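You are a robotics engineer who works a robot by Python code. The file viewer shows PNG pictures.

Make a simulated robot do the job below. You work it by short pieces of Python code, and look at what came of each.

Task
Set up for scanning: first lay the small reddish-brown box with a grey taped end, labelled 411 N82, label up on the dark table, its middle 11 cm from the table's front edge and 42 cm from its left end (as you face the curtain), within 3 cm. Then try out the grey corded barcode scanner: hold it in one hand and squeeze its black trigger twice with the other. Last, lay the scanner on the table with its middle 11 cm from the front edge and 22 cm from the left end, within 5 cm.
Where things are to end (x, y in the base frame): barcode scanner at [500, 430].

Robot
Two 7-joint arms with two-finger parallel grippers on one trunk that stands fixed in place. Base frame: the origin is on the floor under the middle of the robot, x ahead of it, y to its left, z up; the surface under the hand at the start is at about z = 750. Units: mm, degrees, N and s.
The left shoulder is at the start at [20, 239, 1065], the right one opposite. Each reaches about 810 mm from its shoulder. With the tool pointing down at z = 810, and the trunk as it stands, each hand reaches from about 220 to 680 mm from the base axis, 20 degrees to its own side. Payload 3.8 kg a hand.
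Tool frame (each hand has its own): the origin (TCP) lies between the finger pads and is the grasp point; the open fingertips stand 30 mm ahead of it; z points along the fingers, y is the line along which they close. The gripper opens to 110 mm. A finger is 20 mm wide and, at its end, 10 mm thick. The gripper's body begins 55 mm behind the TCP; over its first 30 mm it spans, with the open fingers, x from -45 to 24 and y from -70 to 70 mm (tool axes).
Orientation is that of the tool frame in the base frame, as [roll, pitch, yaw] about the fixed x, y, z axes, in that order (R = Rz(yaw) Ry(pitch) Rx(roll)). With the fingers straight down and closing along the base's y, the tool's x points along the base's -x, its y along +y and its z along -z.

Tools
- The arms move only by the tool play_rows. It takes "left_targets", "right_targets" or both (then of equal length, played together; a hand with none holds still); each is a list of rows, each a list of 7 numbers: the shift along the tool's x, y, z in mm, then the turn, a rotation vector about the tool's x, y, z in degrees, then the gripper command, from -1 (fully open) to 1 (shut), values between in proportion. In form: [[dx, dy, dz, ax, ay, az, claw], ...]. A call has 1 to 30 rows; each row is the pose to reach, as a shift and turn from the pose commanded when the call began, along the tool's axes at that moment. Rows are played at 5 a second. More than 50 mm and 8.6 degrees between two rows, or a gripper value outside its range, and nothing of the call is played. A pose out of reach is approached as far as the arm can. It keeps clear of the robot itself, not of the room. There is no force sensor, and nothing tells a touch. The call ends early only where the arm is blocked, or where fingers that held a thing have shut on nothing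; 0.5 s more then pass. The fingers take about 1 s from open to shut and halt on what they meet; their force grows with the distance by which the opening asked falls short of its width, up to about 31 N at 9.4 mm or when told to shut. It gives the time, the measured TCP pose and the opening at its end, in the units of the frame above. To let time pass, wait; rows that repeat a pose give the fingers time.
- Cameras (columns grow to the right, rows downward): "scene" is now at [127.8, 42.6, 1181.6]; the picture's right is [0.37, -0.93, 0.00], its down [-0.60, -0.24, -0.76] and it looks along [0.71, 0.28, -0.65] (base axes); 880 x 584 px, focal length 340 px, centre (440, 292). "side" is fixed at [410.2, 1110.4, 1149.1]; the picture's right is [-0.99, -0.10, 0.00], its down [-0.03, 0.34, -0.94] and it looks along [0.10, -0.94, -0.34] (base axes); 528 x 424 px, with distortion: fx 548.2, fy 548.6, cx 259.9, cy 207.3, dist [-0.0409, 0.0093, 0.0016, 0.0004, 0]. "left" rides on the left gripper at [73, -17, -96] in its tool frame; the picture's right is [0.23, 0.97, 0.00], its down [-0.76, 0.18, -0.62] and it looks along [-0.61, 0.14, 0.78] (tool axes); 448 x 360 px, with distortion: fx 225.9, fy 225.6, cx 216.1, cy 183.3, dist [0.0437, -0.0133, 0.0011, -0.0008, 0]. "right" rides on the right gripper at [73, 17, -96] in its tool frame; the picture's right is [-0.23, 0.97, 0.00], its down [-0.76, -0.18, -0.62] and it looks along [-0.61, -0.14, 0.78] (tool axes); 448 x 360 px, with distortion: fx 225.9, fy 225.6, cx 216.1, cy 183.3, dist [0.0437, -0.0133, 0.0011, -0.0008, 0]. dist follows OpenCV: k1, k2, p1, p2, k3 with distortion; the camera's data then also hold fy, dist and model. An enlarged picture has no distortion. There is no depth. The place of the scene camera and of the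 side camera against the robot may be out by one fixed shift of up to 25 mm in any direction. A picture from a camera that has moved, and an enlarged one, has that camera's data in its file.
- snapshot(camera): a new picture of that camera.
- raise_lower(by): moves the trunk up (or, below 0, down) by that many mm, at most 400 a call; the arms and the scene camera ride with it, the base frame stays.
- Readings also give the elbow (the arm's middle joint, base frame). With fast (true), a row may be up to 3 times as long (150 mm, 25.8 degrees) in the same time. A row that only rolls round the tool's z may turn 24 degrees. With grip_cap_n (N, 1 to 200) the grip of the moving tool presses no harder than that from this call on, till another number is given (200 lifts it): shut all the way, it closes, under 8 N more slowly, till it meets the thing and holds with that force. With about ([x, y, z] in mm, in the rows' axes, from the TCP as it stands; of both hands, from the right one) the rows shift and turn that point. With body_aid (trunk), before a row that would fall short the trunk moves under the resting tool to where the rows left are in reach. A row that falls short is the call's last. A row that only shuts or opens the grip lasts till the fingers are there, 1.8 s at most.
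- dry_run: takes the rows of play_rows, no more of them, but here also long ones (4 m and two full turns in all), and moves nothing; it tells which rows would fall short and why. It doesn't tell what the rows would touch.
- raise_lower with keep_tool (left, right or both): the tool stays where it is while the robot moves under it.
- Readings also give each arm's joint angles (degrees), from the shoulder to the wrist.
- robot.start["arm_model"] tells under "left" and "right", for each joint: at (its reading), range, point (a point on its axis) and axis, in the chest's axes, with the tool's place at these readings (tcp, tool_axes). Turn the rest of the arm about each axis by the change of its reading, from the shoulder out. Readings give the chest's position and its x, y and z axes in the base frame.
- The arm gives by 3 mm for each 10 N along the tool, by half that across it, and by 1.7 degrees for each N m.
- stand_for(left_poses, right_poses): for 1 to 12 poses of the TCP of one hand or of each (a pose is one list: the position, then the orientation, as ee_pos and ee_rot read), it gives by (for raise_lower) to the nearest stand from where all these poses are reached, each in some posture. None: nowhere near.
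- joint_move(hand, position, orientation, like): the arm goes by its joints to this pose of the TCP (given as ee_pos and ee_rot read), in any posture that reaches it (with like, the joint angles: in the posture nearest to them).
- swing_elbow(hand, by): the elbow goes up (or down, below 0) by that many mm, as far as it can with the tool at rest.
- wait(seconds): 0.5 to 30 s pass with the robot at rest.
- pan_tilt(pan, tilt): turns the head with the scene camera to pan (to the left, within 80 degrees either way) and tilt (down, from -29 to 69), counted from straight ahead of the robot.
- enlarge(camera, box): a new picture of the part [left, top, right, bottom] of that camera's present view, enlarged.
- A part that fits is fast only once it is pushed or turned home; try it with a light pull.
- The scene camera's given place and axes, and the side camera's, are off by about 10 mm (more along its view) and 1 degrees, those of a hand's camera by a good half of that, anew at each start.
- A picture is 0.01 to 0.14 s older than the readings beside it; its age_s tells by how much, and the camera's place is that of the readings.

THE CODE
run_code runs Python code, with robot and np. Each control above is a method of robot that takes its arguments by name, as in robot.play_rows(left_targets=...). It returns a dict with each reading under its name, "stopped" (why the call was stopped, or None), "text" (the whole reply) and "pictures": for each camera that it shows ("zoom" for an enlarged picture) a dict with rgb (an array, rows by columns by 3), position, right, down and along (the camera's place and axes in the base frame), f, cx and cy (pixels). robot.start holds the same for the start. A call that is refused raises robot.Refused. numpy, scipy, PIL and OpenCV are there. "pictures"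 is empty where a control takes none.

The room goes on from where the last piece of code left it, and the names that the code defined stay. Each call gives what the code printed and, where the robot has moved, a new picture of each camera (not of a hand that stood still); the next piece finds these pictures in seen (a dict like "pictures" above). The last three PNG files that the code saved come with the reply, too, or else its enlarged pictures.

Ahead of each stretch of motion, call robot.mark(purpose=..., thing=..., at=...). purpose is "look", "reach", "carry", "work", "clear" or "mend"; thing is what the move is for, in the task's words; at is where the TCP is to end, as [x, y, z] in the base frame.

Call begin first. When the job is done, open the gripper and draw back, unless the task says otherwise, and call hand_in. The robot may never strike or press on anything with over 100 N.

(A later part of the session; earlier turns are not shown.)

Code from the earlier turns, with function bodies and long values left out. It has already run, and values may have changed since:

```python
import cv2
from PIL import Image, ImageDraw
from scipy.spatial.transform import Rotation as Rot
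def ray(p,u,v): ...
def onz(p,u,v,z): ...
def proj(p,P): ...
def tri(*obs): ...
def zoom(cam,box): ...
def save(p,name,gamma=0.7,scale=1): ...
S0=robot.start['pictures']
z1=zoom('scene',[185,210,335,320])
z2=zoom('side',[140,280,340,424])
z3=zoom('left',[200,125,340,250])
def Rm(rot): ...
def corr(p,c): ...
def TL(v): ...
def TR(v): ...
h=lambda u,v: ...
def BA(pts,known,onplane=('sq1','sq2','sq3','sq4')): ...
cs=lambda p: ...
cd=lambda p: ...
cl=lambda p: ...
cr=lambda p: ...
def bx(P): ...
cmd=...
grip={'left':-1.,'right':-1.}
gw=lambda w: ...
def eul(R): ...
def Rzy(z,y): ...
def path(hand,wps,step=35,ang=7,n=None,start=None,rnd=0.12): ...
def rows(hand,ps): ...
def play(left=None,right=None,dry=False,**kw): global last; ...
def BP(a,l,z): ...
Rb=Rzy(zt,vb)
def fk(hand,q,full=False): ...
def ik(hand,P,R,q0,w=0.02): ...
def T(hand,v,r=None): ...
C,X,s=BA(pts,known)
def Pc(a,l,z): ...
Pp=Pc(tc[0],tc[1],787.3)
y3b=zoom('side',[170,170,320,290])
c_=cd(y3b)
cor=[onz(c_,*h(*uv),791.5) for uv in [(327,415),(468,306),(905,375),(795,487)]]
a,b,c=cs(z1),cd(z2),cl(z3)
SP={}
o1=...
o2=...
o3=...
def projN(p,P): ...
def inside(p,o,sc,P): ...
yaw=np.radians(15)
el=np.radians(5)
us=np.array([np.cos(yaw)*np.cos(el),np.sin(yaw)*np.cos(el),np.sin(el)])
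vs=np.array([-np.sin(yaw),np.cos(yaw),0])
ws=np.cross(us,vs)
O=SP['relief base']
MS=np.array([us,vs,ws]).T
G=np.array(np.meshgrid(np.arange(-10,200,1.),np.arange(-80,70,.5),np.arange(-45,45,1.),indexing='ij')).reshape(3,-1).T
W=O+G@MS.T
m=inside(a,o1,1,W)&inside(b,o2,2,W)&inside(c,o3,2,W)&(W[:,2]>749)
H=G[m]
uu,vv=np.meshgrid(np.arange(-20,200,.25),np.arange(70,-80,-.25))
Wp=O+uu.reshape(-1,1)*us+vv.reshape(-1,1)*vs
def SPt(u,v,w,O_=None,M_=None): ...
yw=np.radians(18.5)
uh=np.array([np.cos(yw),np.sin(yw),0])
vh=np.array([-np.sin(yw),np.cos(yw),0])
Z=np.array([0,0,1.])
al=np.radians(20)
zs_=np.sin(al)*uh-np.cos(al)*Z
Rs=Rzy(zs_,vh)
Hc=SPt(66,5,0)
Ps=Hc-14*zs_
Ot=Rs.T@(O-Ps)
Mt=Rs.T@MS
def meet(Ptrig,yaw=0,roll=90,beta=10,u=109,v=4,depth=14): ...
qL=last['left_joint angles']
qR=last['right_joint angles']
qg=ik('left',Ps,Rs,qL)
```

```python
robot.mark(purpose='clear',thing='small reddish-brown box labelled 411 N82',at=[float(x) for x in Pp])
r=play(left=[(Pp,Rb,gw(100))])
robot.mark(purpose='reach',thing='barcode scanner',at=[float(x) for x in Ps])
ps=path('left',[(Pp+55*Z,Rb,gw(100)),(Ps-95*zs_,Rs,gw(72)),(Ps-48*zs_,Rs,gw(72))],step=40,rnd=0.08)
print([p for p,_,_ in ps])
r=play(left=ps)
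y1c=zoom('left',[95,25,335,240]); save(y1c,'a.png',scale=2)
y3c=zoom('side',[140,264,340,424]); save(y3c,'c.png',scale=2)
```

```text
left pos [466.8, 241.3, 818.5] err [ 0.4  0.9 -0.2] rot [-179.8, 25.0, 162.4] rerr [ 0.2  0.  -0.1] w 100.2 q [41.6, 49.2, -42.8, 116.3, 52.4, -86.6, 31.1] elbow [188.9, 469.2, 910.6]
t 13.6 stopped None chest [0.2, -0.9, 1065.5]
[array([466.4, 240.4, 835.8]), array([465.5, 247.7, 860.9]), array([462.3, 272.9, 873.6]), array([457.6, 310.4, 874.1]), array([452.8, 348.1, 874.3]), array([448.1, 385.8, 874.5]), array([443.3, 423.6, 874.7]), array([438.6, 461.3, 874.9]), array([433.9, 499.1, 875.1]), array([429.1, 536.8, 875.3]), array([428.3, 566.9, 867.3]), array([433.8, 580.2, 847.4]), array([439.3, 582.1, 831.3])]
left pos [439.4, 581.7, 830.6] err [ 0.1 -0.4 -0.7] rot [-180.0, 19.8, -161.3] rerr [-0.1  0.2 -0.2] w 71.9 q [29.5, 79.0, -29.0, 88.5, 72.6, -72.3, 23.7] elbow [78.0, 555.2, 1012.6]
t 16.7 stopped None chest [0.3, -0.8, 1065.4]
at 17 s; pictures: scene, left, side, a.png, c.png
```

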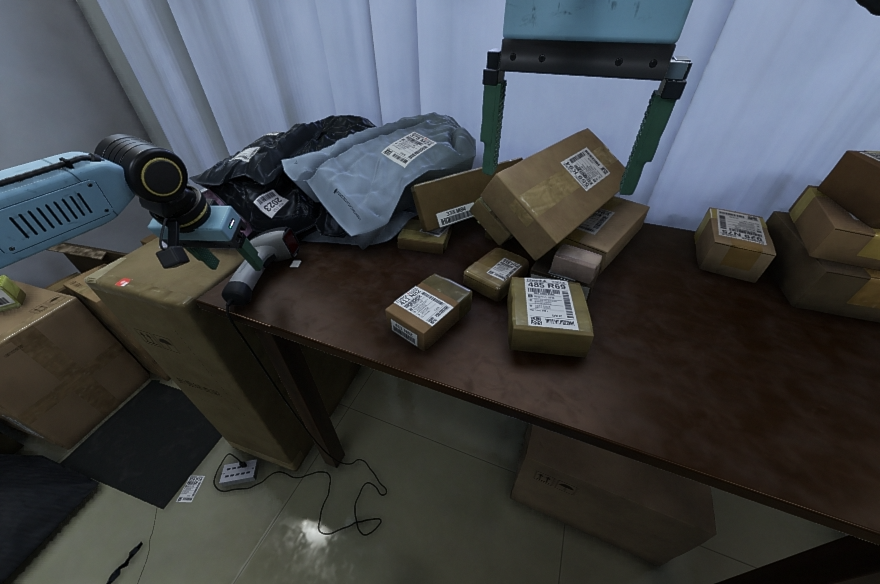

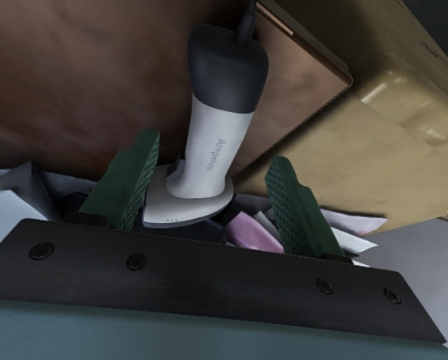

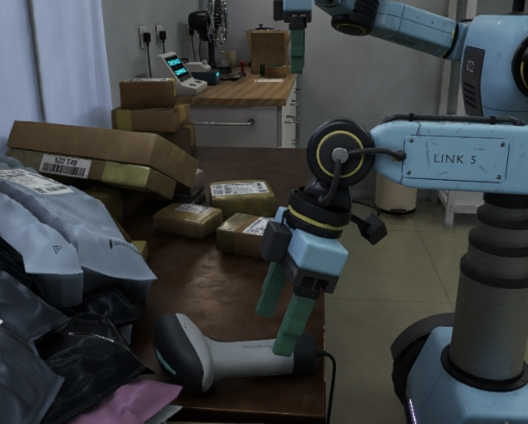

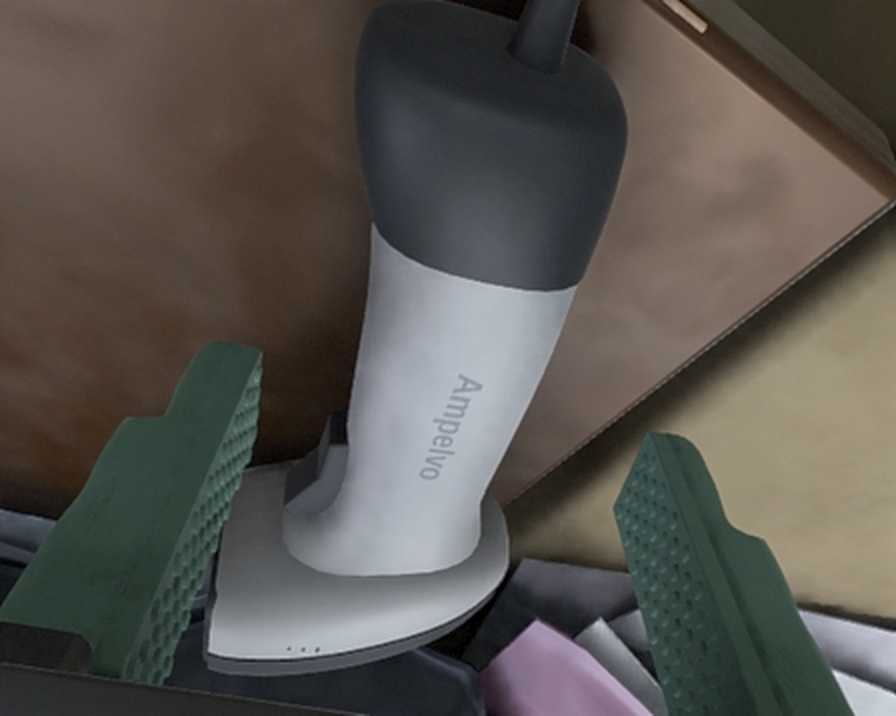

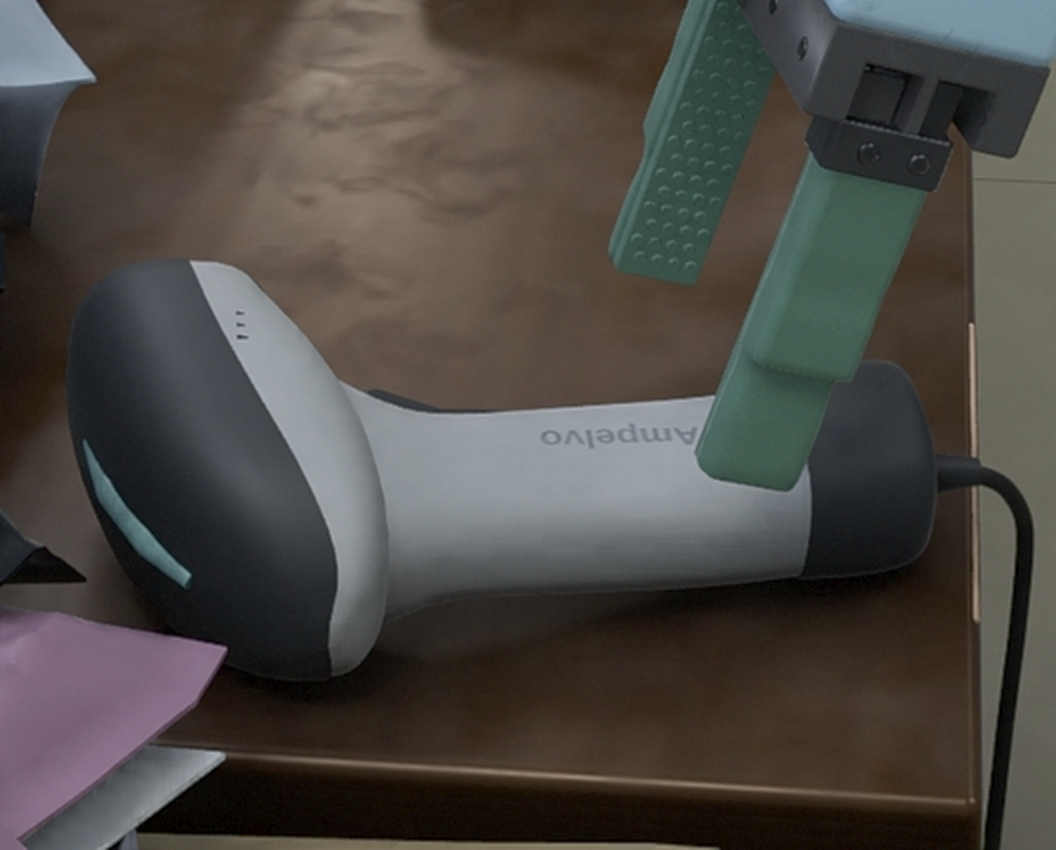

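```python
c2=cl(y1c)
for k in SP: print(k,2*proj(c2,SP[k]))
def onpl(p,u,v,P0,n):
    o,d=ray(p,u,v);return o+d*((P0-o)@n)/(d@n)
for uv in [(373,225),(362,320),(350,400),(577,287),(535,370),(500,450),(483,495)]:
    P=onpl(c2,*h(*uv),O,ws);print(uv,(P-O)@MS,Rs.T@(P-Ps))
for n,o in {'tb up':[(a,447,281),(c,*h(398,424)),(c2,*h(345,446))],'tb low':[(a,466,307),(c,*h(388,403)),(c2,*h(346,411))],
 'tb up f':[(a,451,285),(c2,*h(329,444))],'tb low f':[(a,478,303),(c2,*h(331,411))],
 'tt up':[(a,513,228),(c,*h(363,494)),(c2,*h(286,507))],'tt low':[(a,527,255),(c,*h(351,471)),(c2,*h(287,473))],
 'vent':[(a,491,126),(b,*h(241,308)),(c2,*h(303,650))]}.items():
    P,e=tri(*o);print(n,(P-O)@MS,e)
```

```text
trig top front upper [288.3 509.2]
trig top front lower [285.4 472. ]
trig bot upper [344.2 443.9]
trig bot lower [346.  406.2]
A [467.4 382.6]
o [427.2 471. ]
vent [301.  647.4]
win low-near [228.1 483.6]
relief base [539.  40.]
relief [563.9 -40.4]
(373, 225) [ 39.4 -18.2   0. ] [ 27.  -21.5   6.7]
(362, 320) [ 62.2 -15.8  -0. ] [  4.8 -20.5  12.6]
(350, 400) [ 86.6 -13.9  -0. ] [-18.7 -20.1  18.9]
(577, 287) [39.7 24.2  0. ] [24.3 20.8  7.6]
(535, 370) [63.  24.4  0. ] [ 1.8 19.5 13.6]
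(500, 450) [90.9 25.9 -0. ] [-25.2  19.4  20.9]
(483, 495) [109.7  27.7  -0. ] [-43.4  20.   25.7]
tb up [ 94.2 -12.8   7.6] [0.1, 0.3, 0.3]
tb low [ 95.3 -14.1  -5.7] [0.3, 0.5, 0.8]
tb up f [ 91.5 -16.6   9.6] [1.0, 1.0]
tb low f [ 97.9 -17.5  -6. ] [0.1, 0.1]
tt up [125.3 -23.2   7.3] [0.4, 0.4, 0.5]
tt low [123.6 -25.5  -3.6] [0.2, 0.2, 0.2]
vent [153.8 -10.6  33.5] [0.5, 0.1, 0.4]
at 17 s; pictures: none, as the robot has not moved
```

```python
Ps=Ps-0.3*vh+0.5*Z
robot.mark(purpose='reach',thing='barcode scanner',at=[float(x) for x in Ps])
r=play(left=[(Ps-d*zs_,Rs,gw(w)) for d,w in ((36,68),(20,64),(7,60),(0,56))])
if np.linalg.norm(np.array(r['left_ee_pos'])-Ps)<2.5:
    r=play(left=[(Ps,Rs,1.0)])
y1d=zoom('left',[95,5,355,240]); save(y1d,'a.png',scale=2)
y3d=zoom('side',[140,264,340,424]); save(y3d,'c.png',scale=2)
```

```text
left pos [454.6, 586.9, 787.9] err [-0.4 -0.1  1.2] rot [-180.0, 19.7, -161.3] rerr [-0.1  0.3 -0.2] w 55.5 q [29.8, 72.8, -30.7, 81.9, 68.4, -69.5, 20.7] elbow [98.4, 538.5, 985.7]
t 17.9 stopped None chest [0.2, -0.9, 1065.4]
left pos [455.3, 586.6, 787.5] err [ 0.3 -0.4  0.8] rot [-179.9, 19.9, -161.5] rerr [ 0.1  0.1 -0. ] w 40.4 q [29.9, 72.9, -30.7, 82.0, 68.4, -69.6, 20.8] elbow [98.4, 538.5, 985.7]
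t 18.7 stopped None chest [0.2, -0.9, 1065.4]
at 19 s; pictures: scene, left, side, a.png, c.png
```

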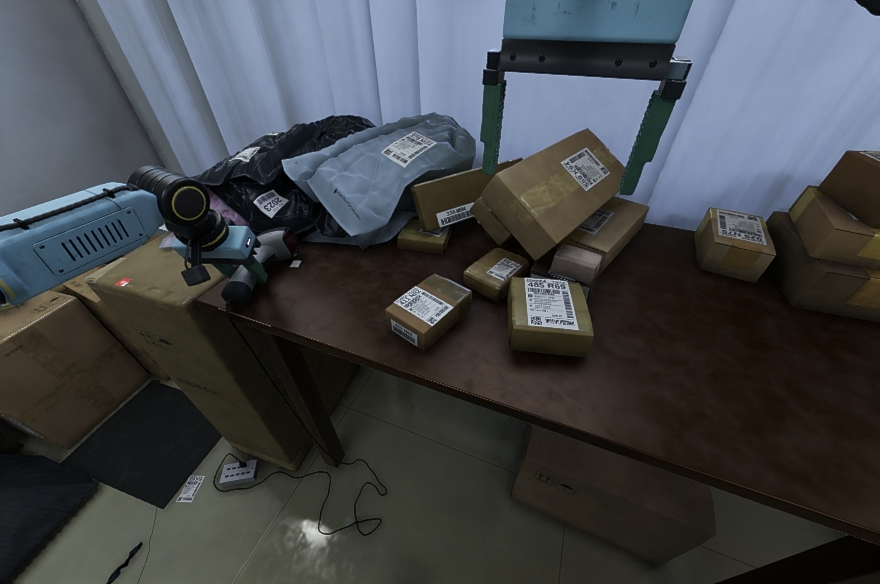

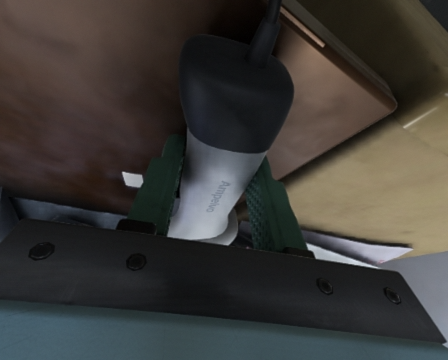

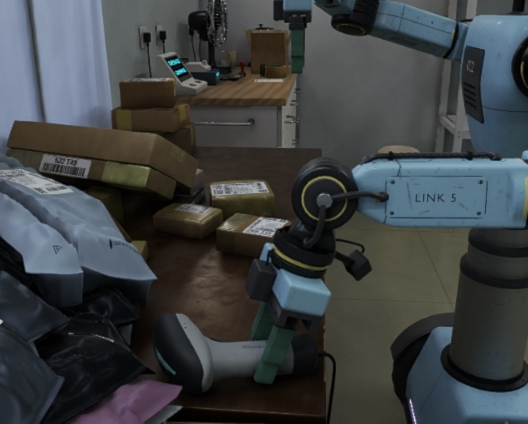

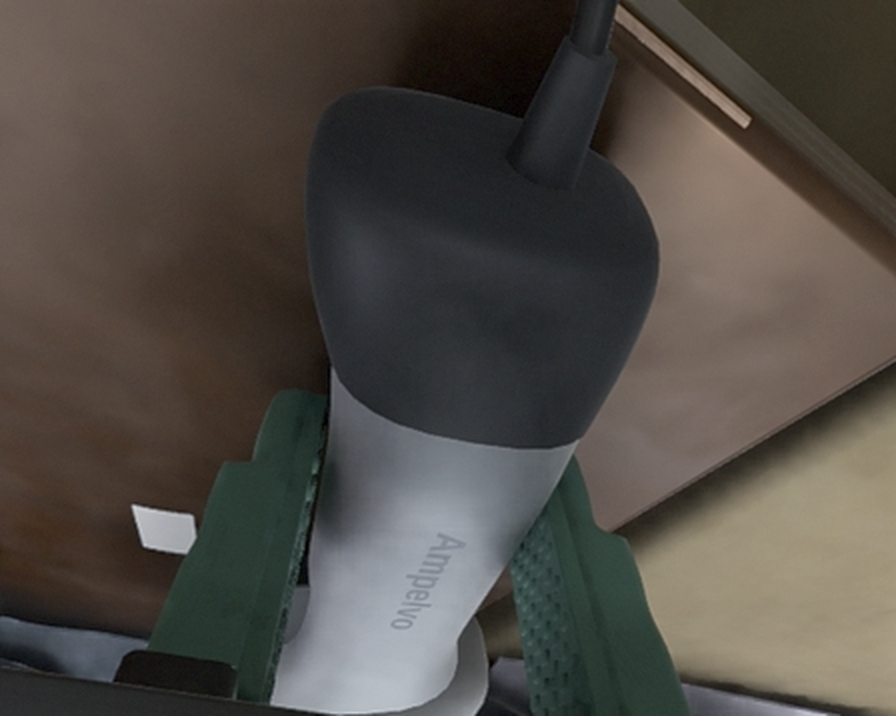

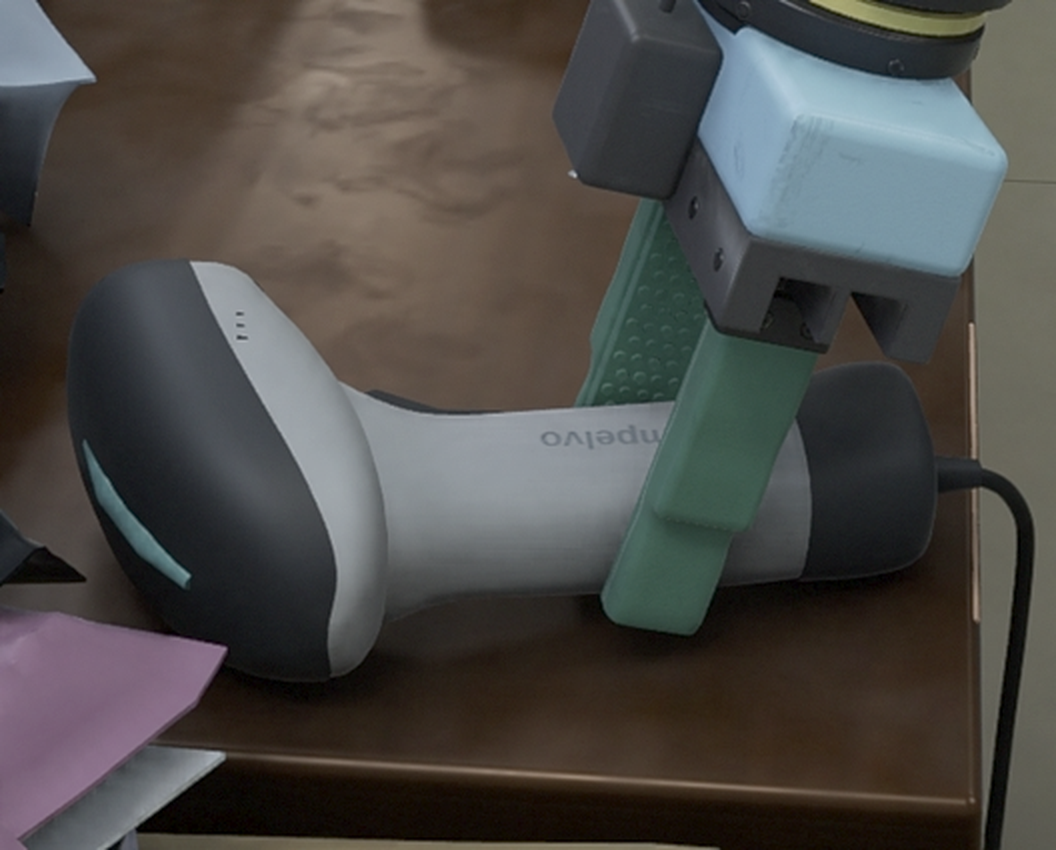

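```python
Psm=np.array(last['left_ee_pos']);Rsm=Rm(last['left_ee_rot'])
Ot=Rsm.T@(O-Psm);Mt=Rsm.T@MS
Pt=[465,240,935]
PL,RL,PR,RR=meet(Pt,8,beta=5)
L=path('left',[(Ps+np.array([-14,-8,75.]),Rs,1),(PL,RL,1)],step=28,ang=6,rnd=0.08)
R_=path('right',[(PR-70*RR[:,2],RR,gw(76))],n=len(L))
print(len(L))
d=play(left=L,right=R_,dry=True)
if d['text'].strip().startswith('every row'):
    robot.mark(purpose='carry',thing='barcode scanner',at=[float(x) for x in PL])
    r=play(left=L,right=R_)
```

```text
20
every row is in reach
left pos [435.9, 503.2, 878.4] err [ 18.8 255.  -56.7] rot [-158.9, 15.9, -156.9] rerr [-67.2 -11.8  16.6] w 0.0 q [26.0, 83.3, -23.0, 95.1, 95.4, -69.8, 26.1] elbow [64.4, 557.9, 1035.0]
right pos [451.4, 102.3, 1027.7] err [-18.  -53.8  92.7] rot [148.7, -0.4, -178.8] rerr [58.7 -1.4  1.3] w 98.0 q [91.0, 7.1, -68.4, 80.0, -82.9, 81.9, -107.2] elbow [342.7, -249.7, 1082.0]
t 20.6 stopped stopped in row 8 (left hand): the held thing left the tool; the commanded pose is now the measured one chest [0.1, -0.7, 1065.2]
time: 20.6
left_ee_pos: [435.9, 503.2, 878.4]
left_ee_rot: [-158.9, 15.9, -156.9]
left_width: 0.0
left_joint angles: [26.0, 83.3, -23.0, 95.1, 95.4, -69.8, 26.1]
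left_elbow: [64.4, 557.9, 1035.0]
right_ee_pos: [451.4, 102.3, 1027.7]
right_ee_rot: [148.7, -0.4, -178.8]
right_width: 98.0
right_joint angles: [91.0, 7.1, -68.4, 80.0, -82.9, 81.9, -107.2]
right_elbow: [342.7, -249.7, 1082.0]
left joints allow a turn about the tool's z of: [190.0, -140.0]
right joints allow a turn about the tool's z of: [330.0, -60.0]
trunk travel left (down, up): [-162.0, 408.0]
chest position: [0.1, -0.7, 1065.2]
chest axes: [[1.0, 0.0, 0.0], [0.0, 1.0, -0.0002], [0.0, 0.0002, 1.0]]
head pan, tilt: [21.7, 40.6]
stopped in row 8 (left hand): the held thing left the tool; the commanded pose is now the measured one
at 21 s; pictures: scene, right, left, side
```

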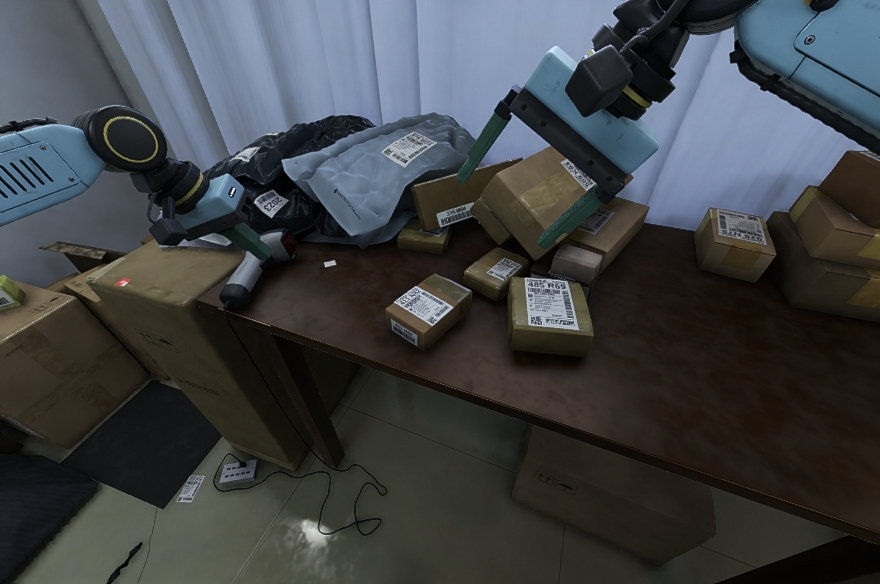

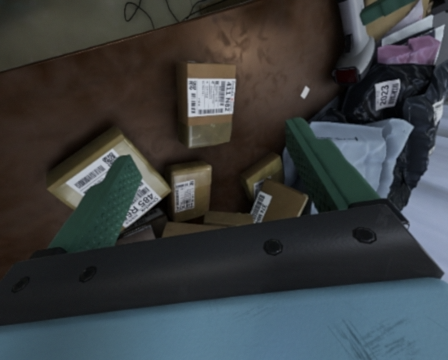

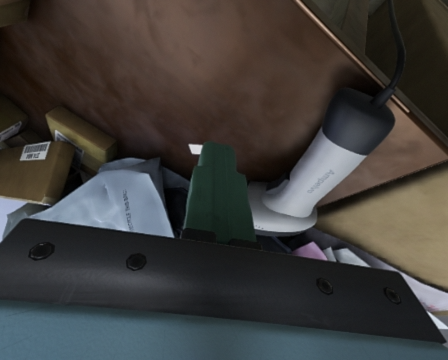

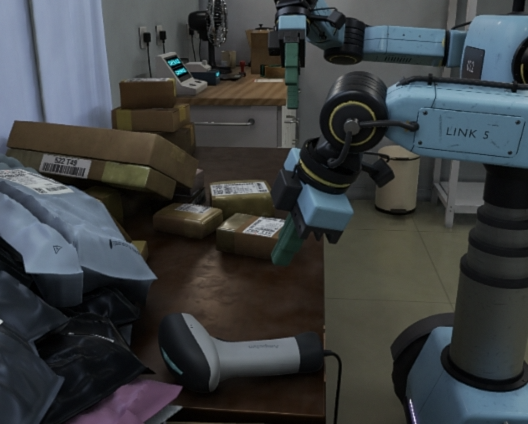

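```python
def sync():
    for hd in ('left','right'): cmd[hd]=(np.array(last[hd+'_ee_pos'],float),Rm(last[hd+'_ee_rot']))
sync();grip['right']=gw(98)
e1=zoom('scene',[200,205,360,320]); save(e1,'a.png',gamma=.55)
e2=zoom('side',[100,264,300,424]); save(e2,'b.png',scale=2,gamma=.55)
e3=zoom('right',[280,0,430,120]); save(e3,'c.png',scale=2,gamma=.55)
```

```text
at 21 s; pictures: a.png, b.png, c.png
```

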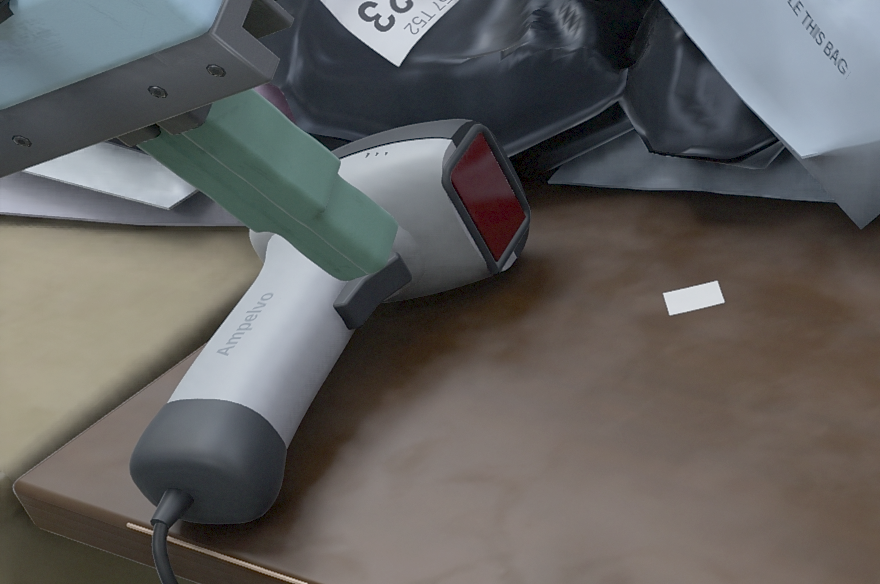

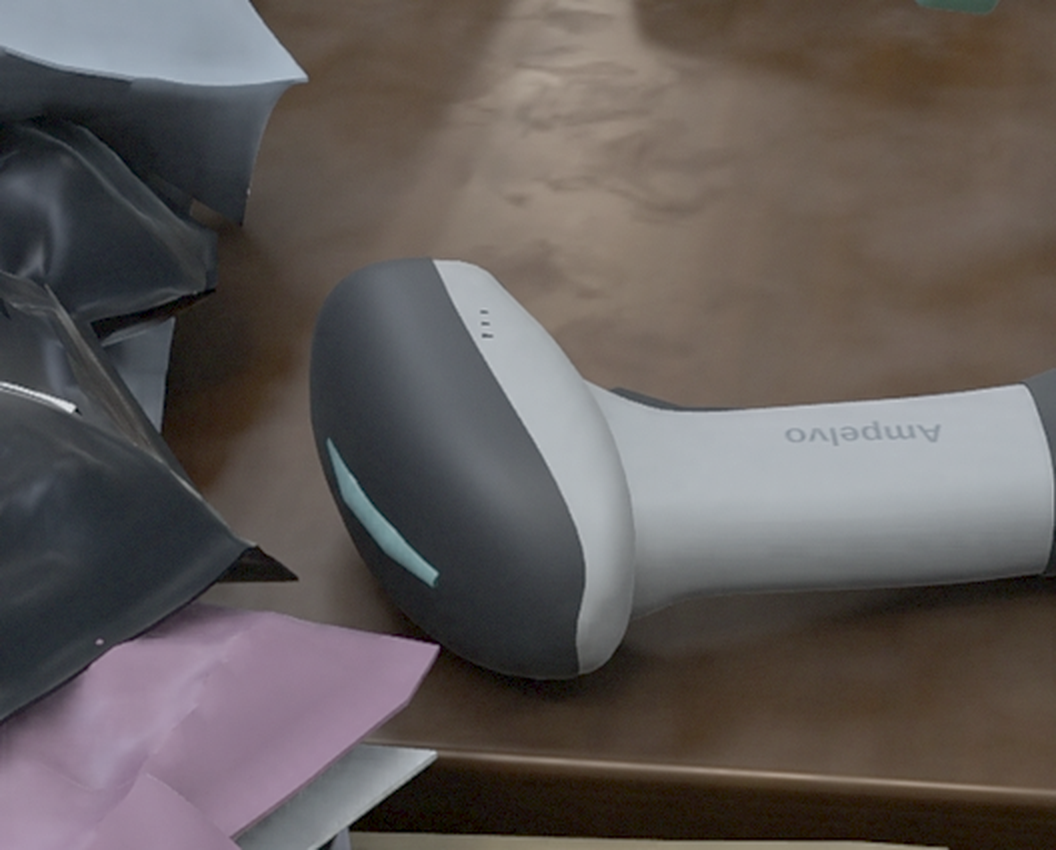

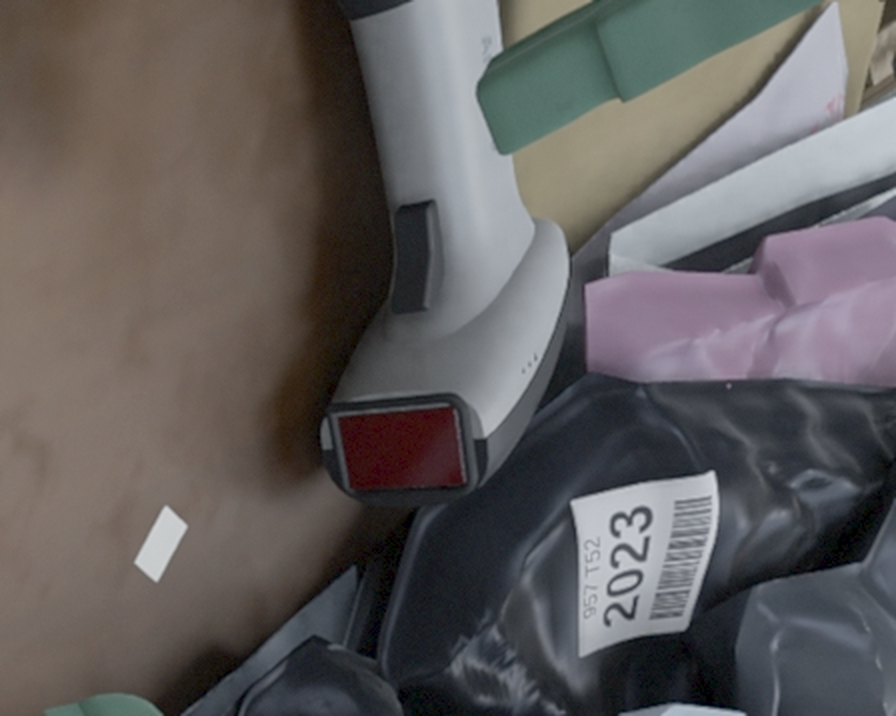

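```python
e4=zoom('left',[170,60,410,260]); save(e4,'a.png',scale=2,gamma=.55)
e5=zoom('scene',[150,290,520,560]); save(e5,'b.png',gamma=.5)
e6=zoom('scene',[280,235,380,300]); save(e6,'c.png',gamma=.6)
```

```text
at 21 s; pictures: a.png, b.png, c.png
```

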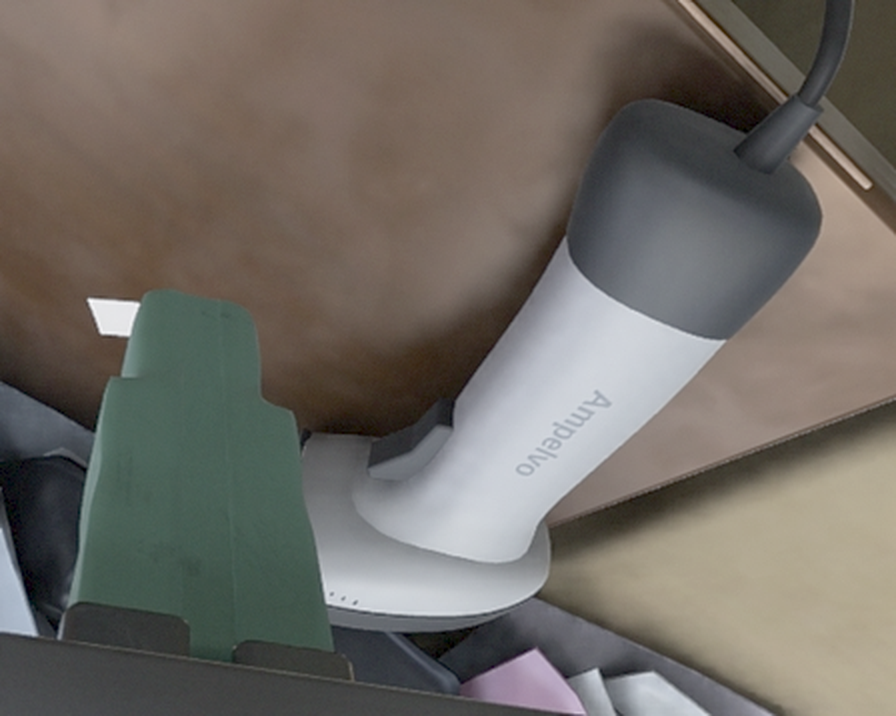

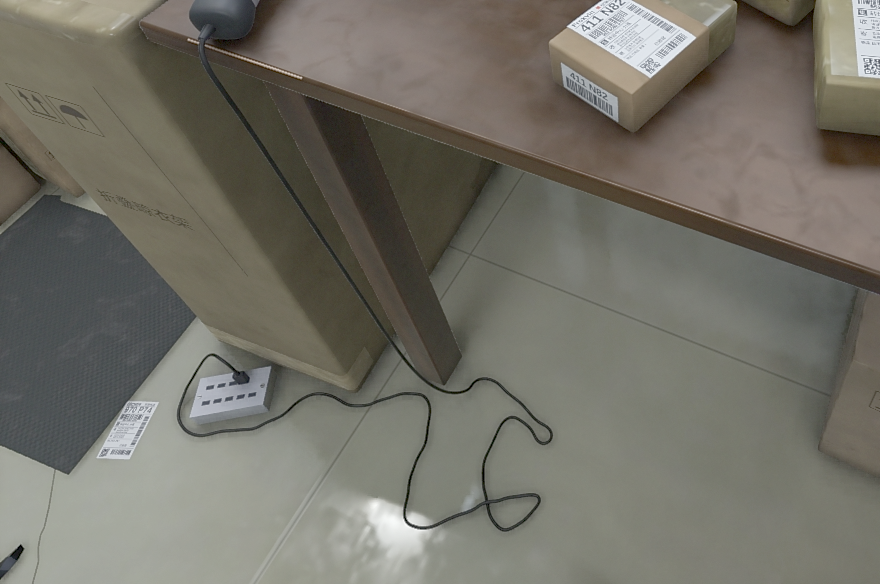

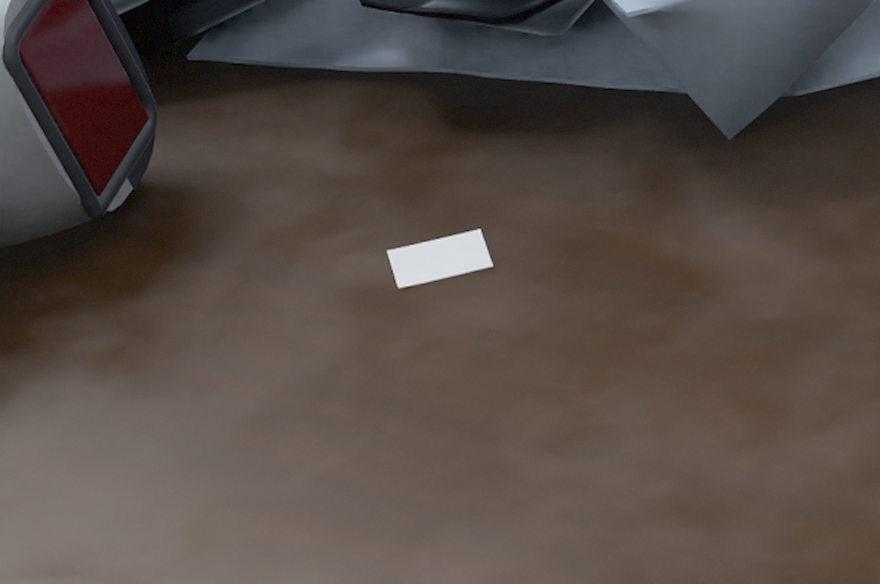

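```python
E1,E2,E3,E4,E6=cs(e1),cd(e2),cr(e3),cl(e4),cs(e6)
for s_uv,r_uv in (((387,251),(187,528)),((481,229),(157,582)),((493,266),(135,563)),((399,288),(166,505))):
    P,e=tri((E6,*s_uv),(E3,*h(*r_uv)));print(P,e,onz(E6,*s_uv,750),2*proj(E2,P),2*proj(E4,P))
N={}
for n,o in {'A':[(E1,226,350),(E2,*h(931,433)),(E4,*h(600,400))],
 'o':[(E1,267,297),(E2,*h(795,435)),(E4,*h(525,469))],
 'vent':[(E1,376,154),(E2,*h(485,323)),(E4,*h(344,598)),(E3,*h(529,363))],
 'relief':[(E1,161,521),(E4,*h(808,103))]}.items():
    P,e=tri(*o);N[n]=P;print(n,P,e,P-SP[n])
e7=zoom('side',[130,260,230,340]); save(e7,'a.png',scale=2,gamma=.7)
```

```text
[572.7 503.5 749.2] [1.8, 1.8] [570.1 500.1 750. ] [445.3 346.7] [151.4 348. ]
[586.9 486.4 750.7] [1.8, 1.8] [585.9 484.5 750. ] [406.7 302.8] [ 98.1 340.6]
[576.1 475.6 749.9] [1.8, 1.8] [574.3 473.  750. ] [457.6 285.5] [ 87.  307.1]
[559.6 490.1 750.9] [1.8, 1.8] [558.9 488.5 750. ] [507. 315.] [135.7 310.6]
A [442.6 586.8 787.1] [0.9, 0.6, 1.4] [-7.3 -2.  -0.6]
o [471.1 594.4 789.6] [0.6, 0.9, 1.3] [-7.5 -1.6 -0.6]
vent [538.1 595.  813.9] [0.5, 0.5, 2.6, 2.5] [-7.  -0.2  0.1]
relief [378.9 559.9 768.5] [0.5, 0.5] [-8.  -3.8  2.4]
at 21 s; pictures: a.png
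```

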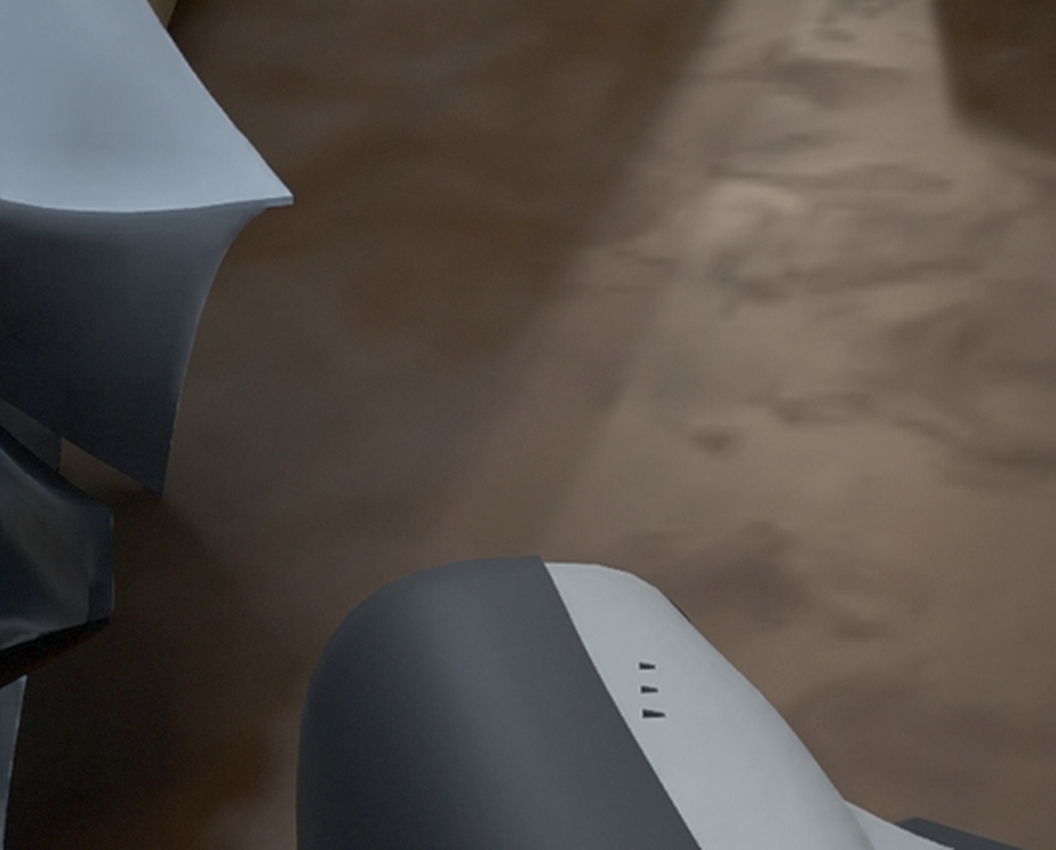

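```python
now=robot.snapshot(camera='scene')['pictures']['scene']
def ortho(p,x0,x1,y0,y1,z,res,g=.5):
    xx,yy=np.meshgrid(np.arange(x1,x0,-res),np.arange(y1,y0,-res),indexing='ij')
    uv=projN(p,np.c_[xx.ravel(),yy.ravel(),np.full(xx.size,z)]).astype(np.float32)
    return cv2.remap((255*(p['rgb']/255.)**g).astype(np.uint8),uv[:,0].reshape(xx.shape),uv[:,1].reshape(xx.shape),cv2.INTER_CUBIC)
i0=ortho(cs(S0['scene']),150,650,200,950,3,.8);i1=ortho(cs(now),150,650,200,950,3,.8)
Image.fromarray(np.dstack([i0[...,1],i1[...,1],i1[...,1]])).save('a.png')
e8=zoom('side',[0,230,240,424]); save(e8,'b.png',scale=2,gamma=.45)
e9=zoom('right',[300,10,448,130]); save(e9,'c.png',scale=2,gamma=.45)
for n,o in {'pink tip':[(E2,*h(438,647)),(E3,*h(586,285)),(E4,*h(536,650))],
 'label corner':[(E1,398,66),(E3,*h(571,499))],
 'white env':[(E2,*h(436,752)),(E3,*h(610,235)),(E4,*h(599,669))],
 'grey flat':[(E1,549,182),(E3,*h(357,567))]}.items():
    print(n,tri(*o))
```

```text
pink tip (array([532.3, 668.3, 787.6]), [0.3, 2.9, 3.1])
label corner (array([599.4, 640.4, 813.3]), [1.5, 1.5])
white env (array([524.8, 691. , 781.6]), [2.8, 2.9, 2.4])
grey flat (array([619.6, 598.3, 754.5]), [2.6, 2.6])
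at 21 s; pictures: a.png, b.png, c.png
```

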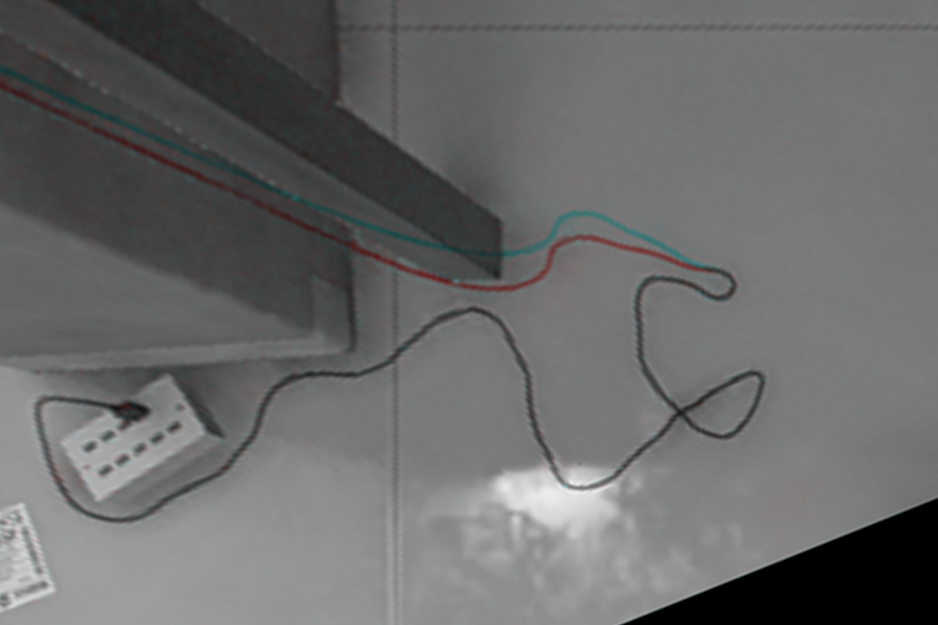

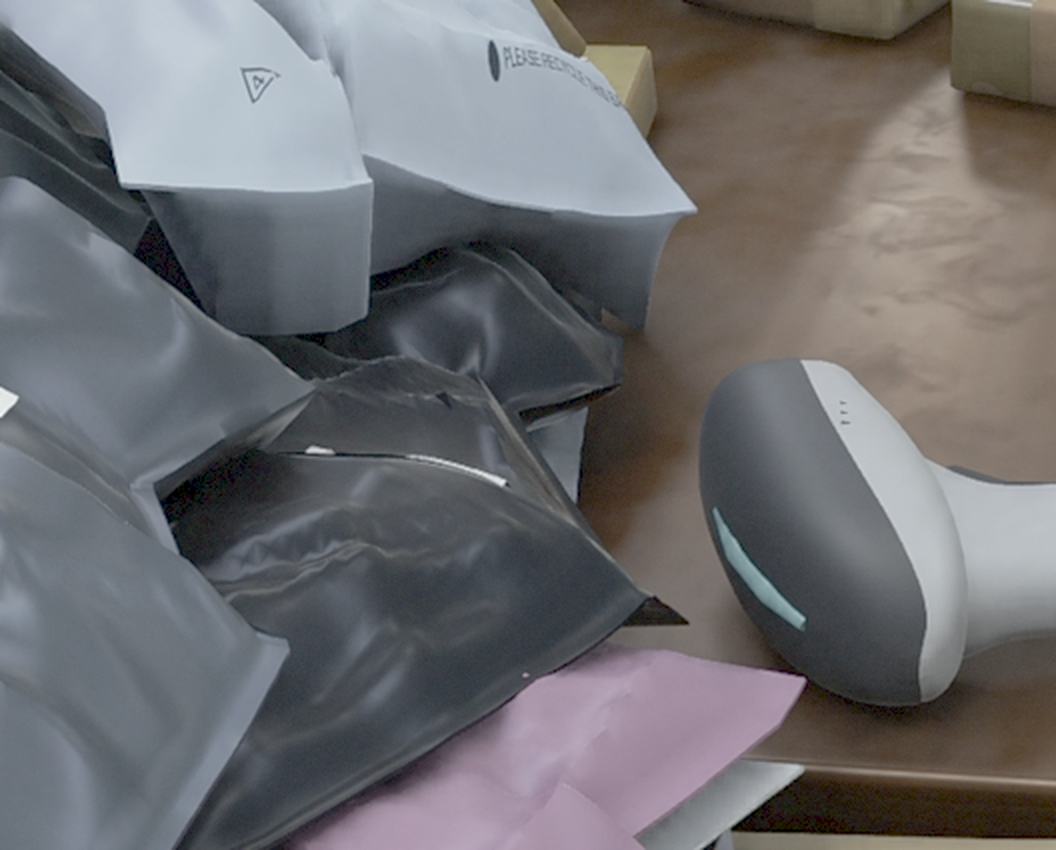

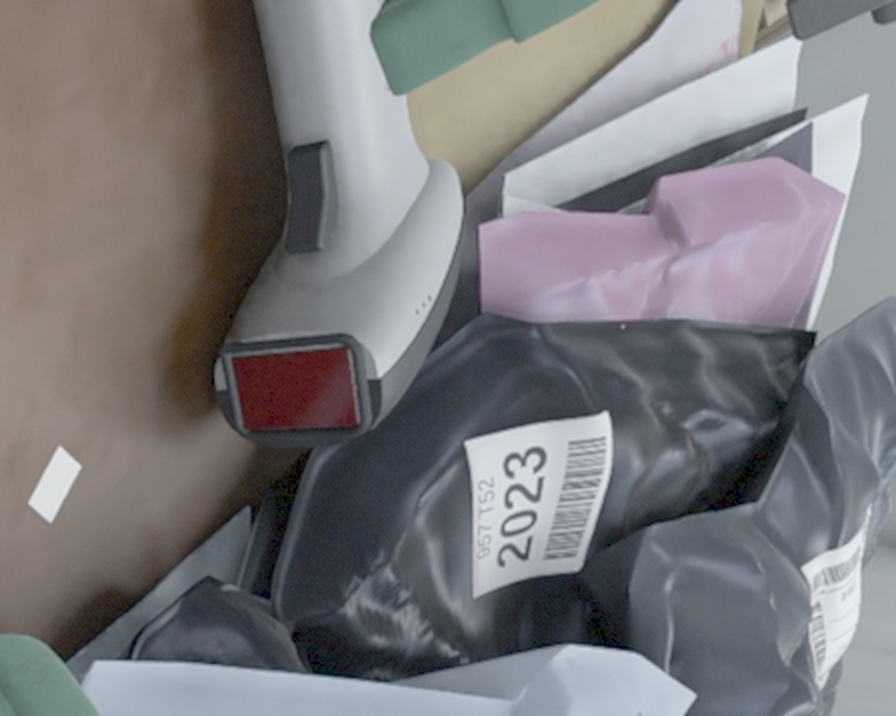

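```python
def Ryt(psi,tilt):
    p,t=np.radians([psi,tilt]);return Rzy([np.sin(t)*np.cos(p),np.sin(t)*np.sin(p),-np.cos(t)],[-np.sin(p),np.cos(p),0])
def tipP(P,R): return np.array(P,float)-R@np.array([10,0,30.])
Sc0=np.mean([X['sq%d'%i] for i in (1,2,3,4)],0);Sc1=np.array([572.5,487,749.5]);print(Sc0)
R0=Ryt(-38,17)
ps=path('left',[(tipP(Sc1+[-12,0,55],R0),R0,1),(tipP(Sc1+[0,0,12],R0),R0,1)],step=30,ang=7)
R1=Ryt(27,17)
d=play(left=ps+[(tipP(Sc1,R0),R0,1),(tipP([555,533,749],R1),R1,1)],dry=True)
print([p+R@np.array([10,0,30.]) for p,R,_ in ps])
if d['text'].strip().startswith('every row'):
    robot.mark(purpose='mend',thing='white paper scrap',at=[float(x) for x in tipP(Sc1,R0)])
    r=play(left=ps)
    f1=zoom('left',[150,85,280,190]); save(f1,'a.png',scale=2)
    f2=zoom('scene',[240,180,390,290]); save(f2,'b.png')
    f3=zoom('side',[80,200,280,360]); save(f3,'c.png',scale=2)
```

```text
[546.8 554.2 749.5]
every row is in reach
[array([444.2, 492.1, 846.4]), array([455.3, 491.4, 842.1]), array([468.6, 490.7, 837.1]), array([481.9, 490. , 832.1]), array([495.4, 489.4, 827.1]), array([509. , 488.9, 822.2]), array([522.7, 488.3, 817.3]), array([536.6, 487.9, 812.5]), array([550. , 487.4, 805.7]), array([561.3, 487.1, 791.5]), array([569.1, 487. , 773.6]), array([572.5, 487. , 761.5])]
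left pos [571.7, 485.7, 793.3] err [-1.4 -0.8  0.2] rot [-179.9, 17.0, 141.9] rerr [0.1 0.  0.1] w 0.0 q [59.6, 45.5, -39.5, 48.7, 68.5, -83.6, -46.2] elbow [237.6, 452.9, 966.2]
t 23.9 stopped None chest [0.1, -0.9, 1065.2]
at 24 s; pictures: scene, left, side, a.png, b.png, c.png
```

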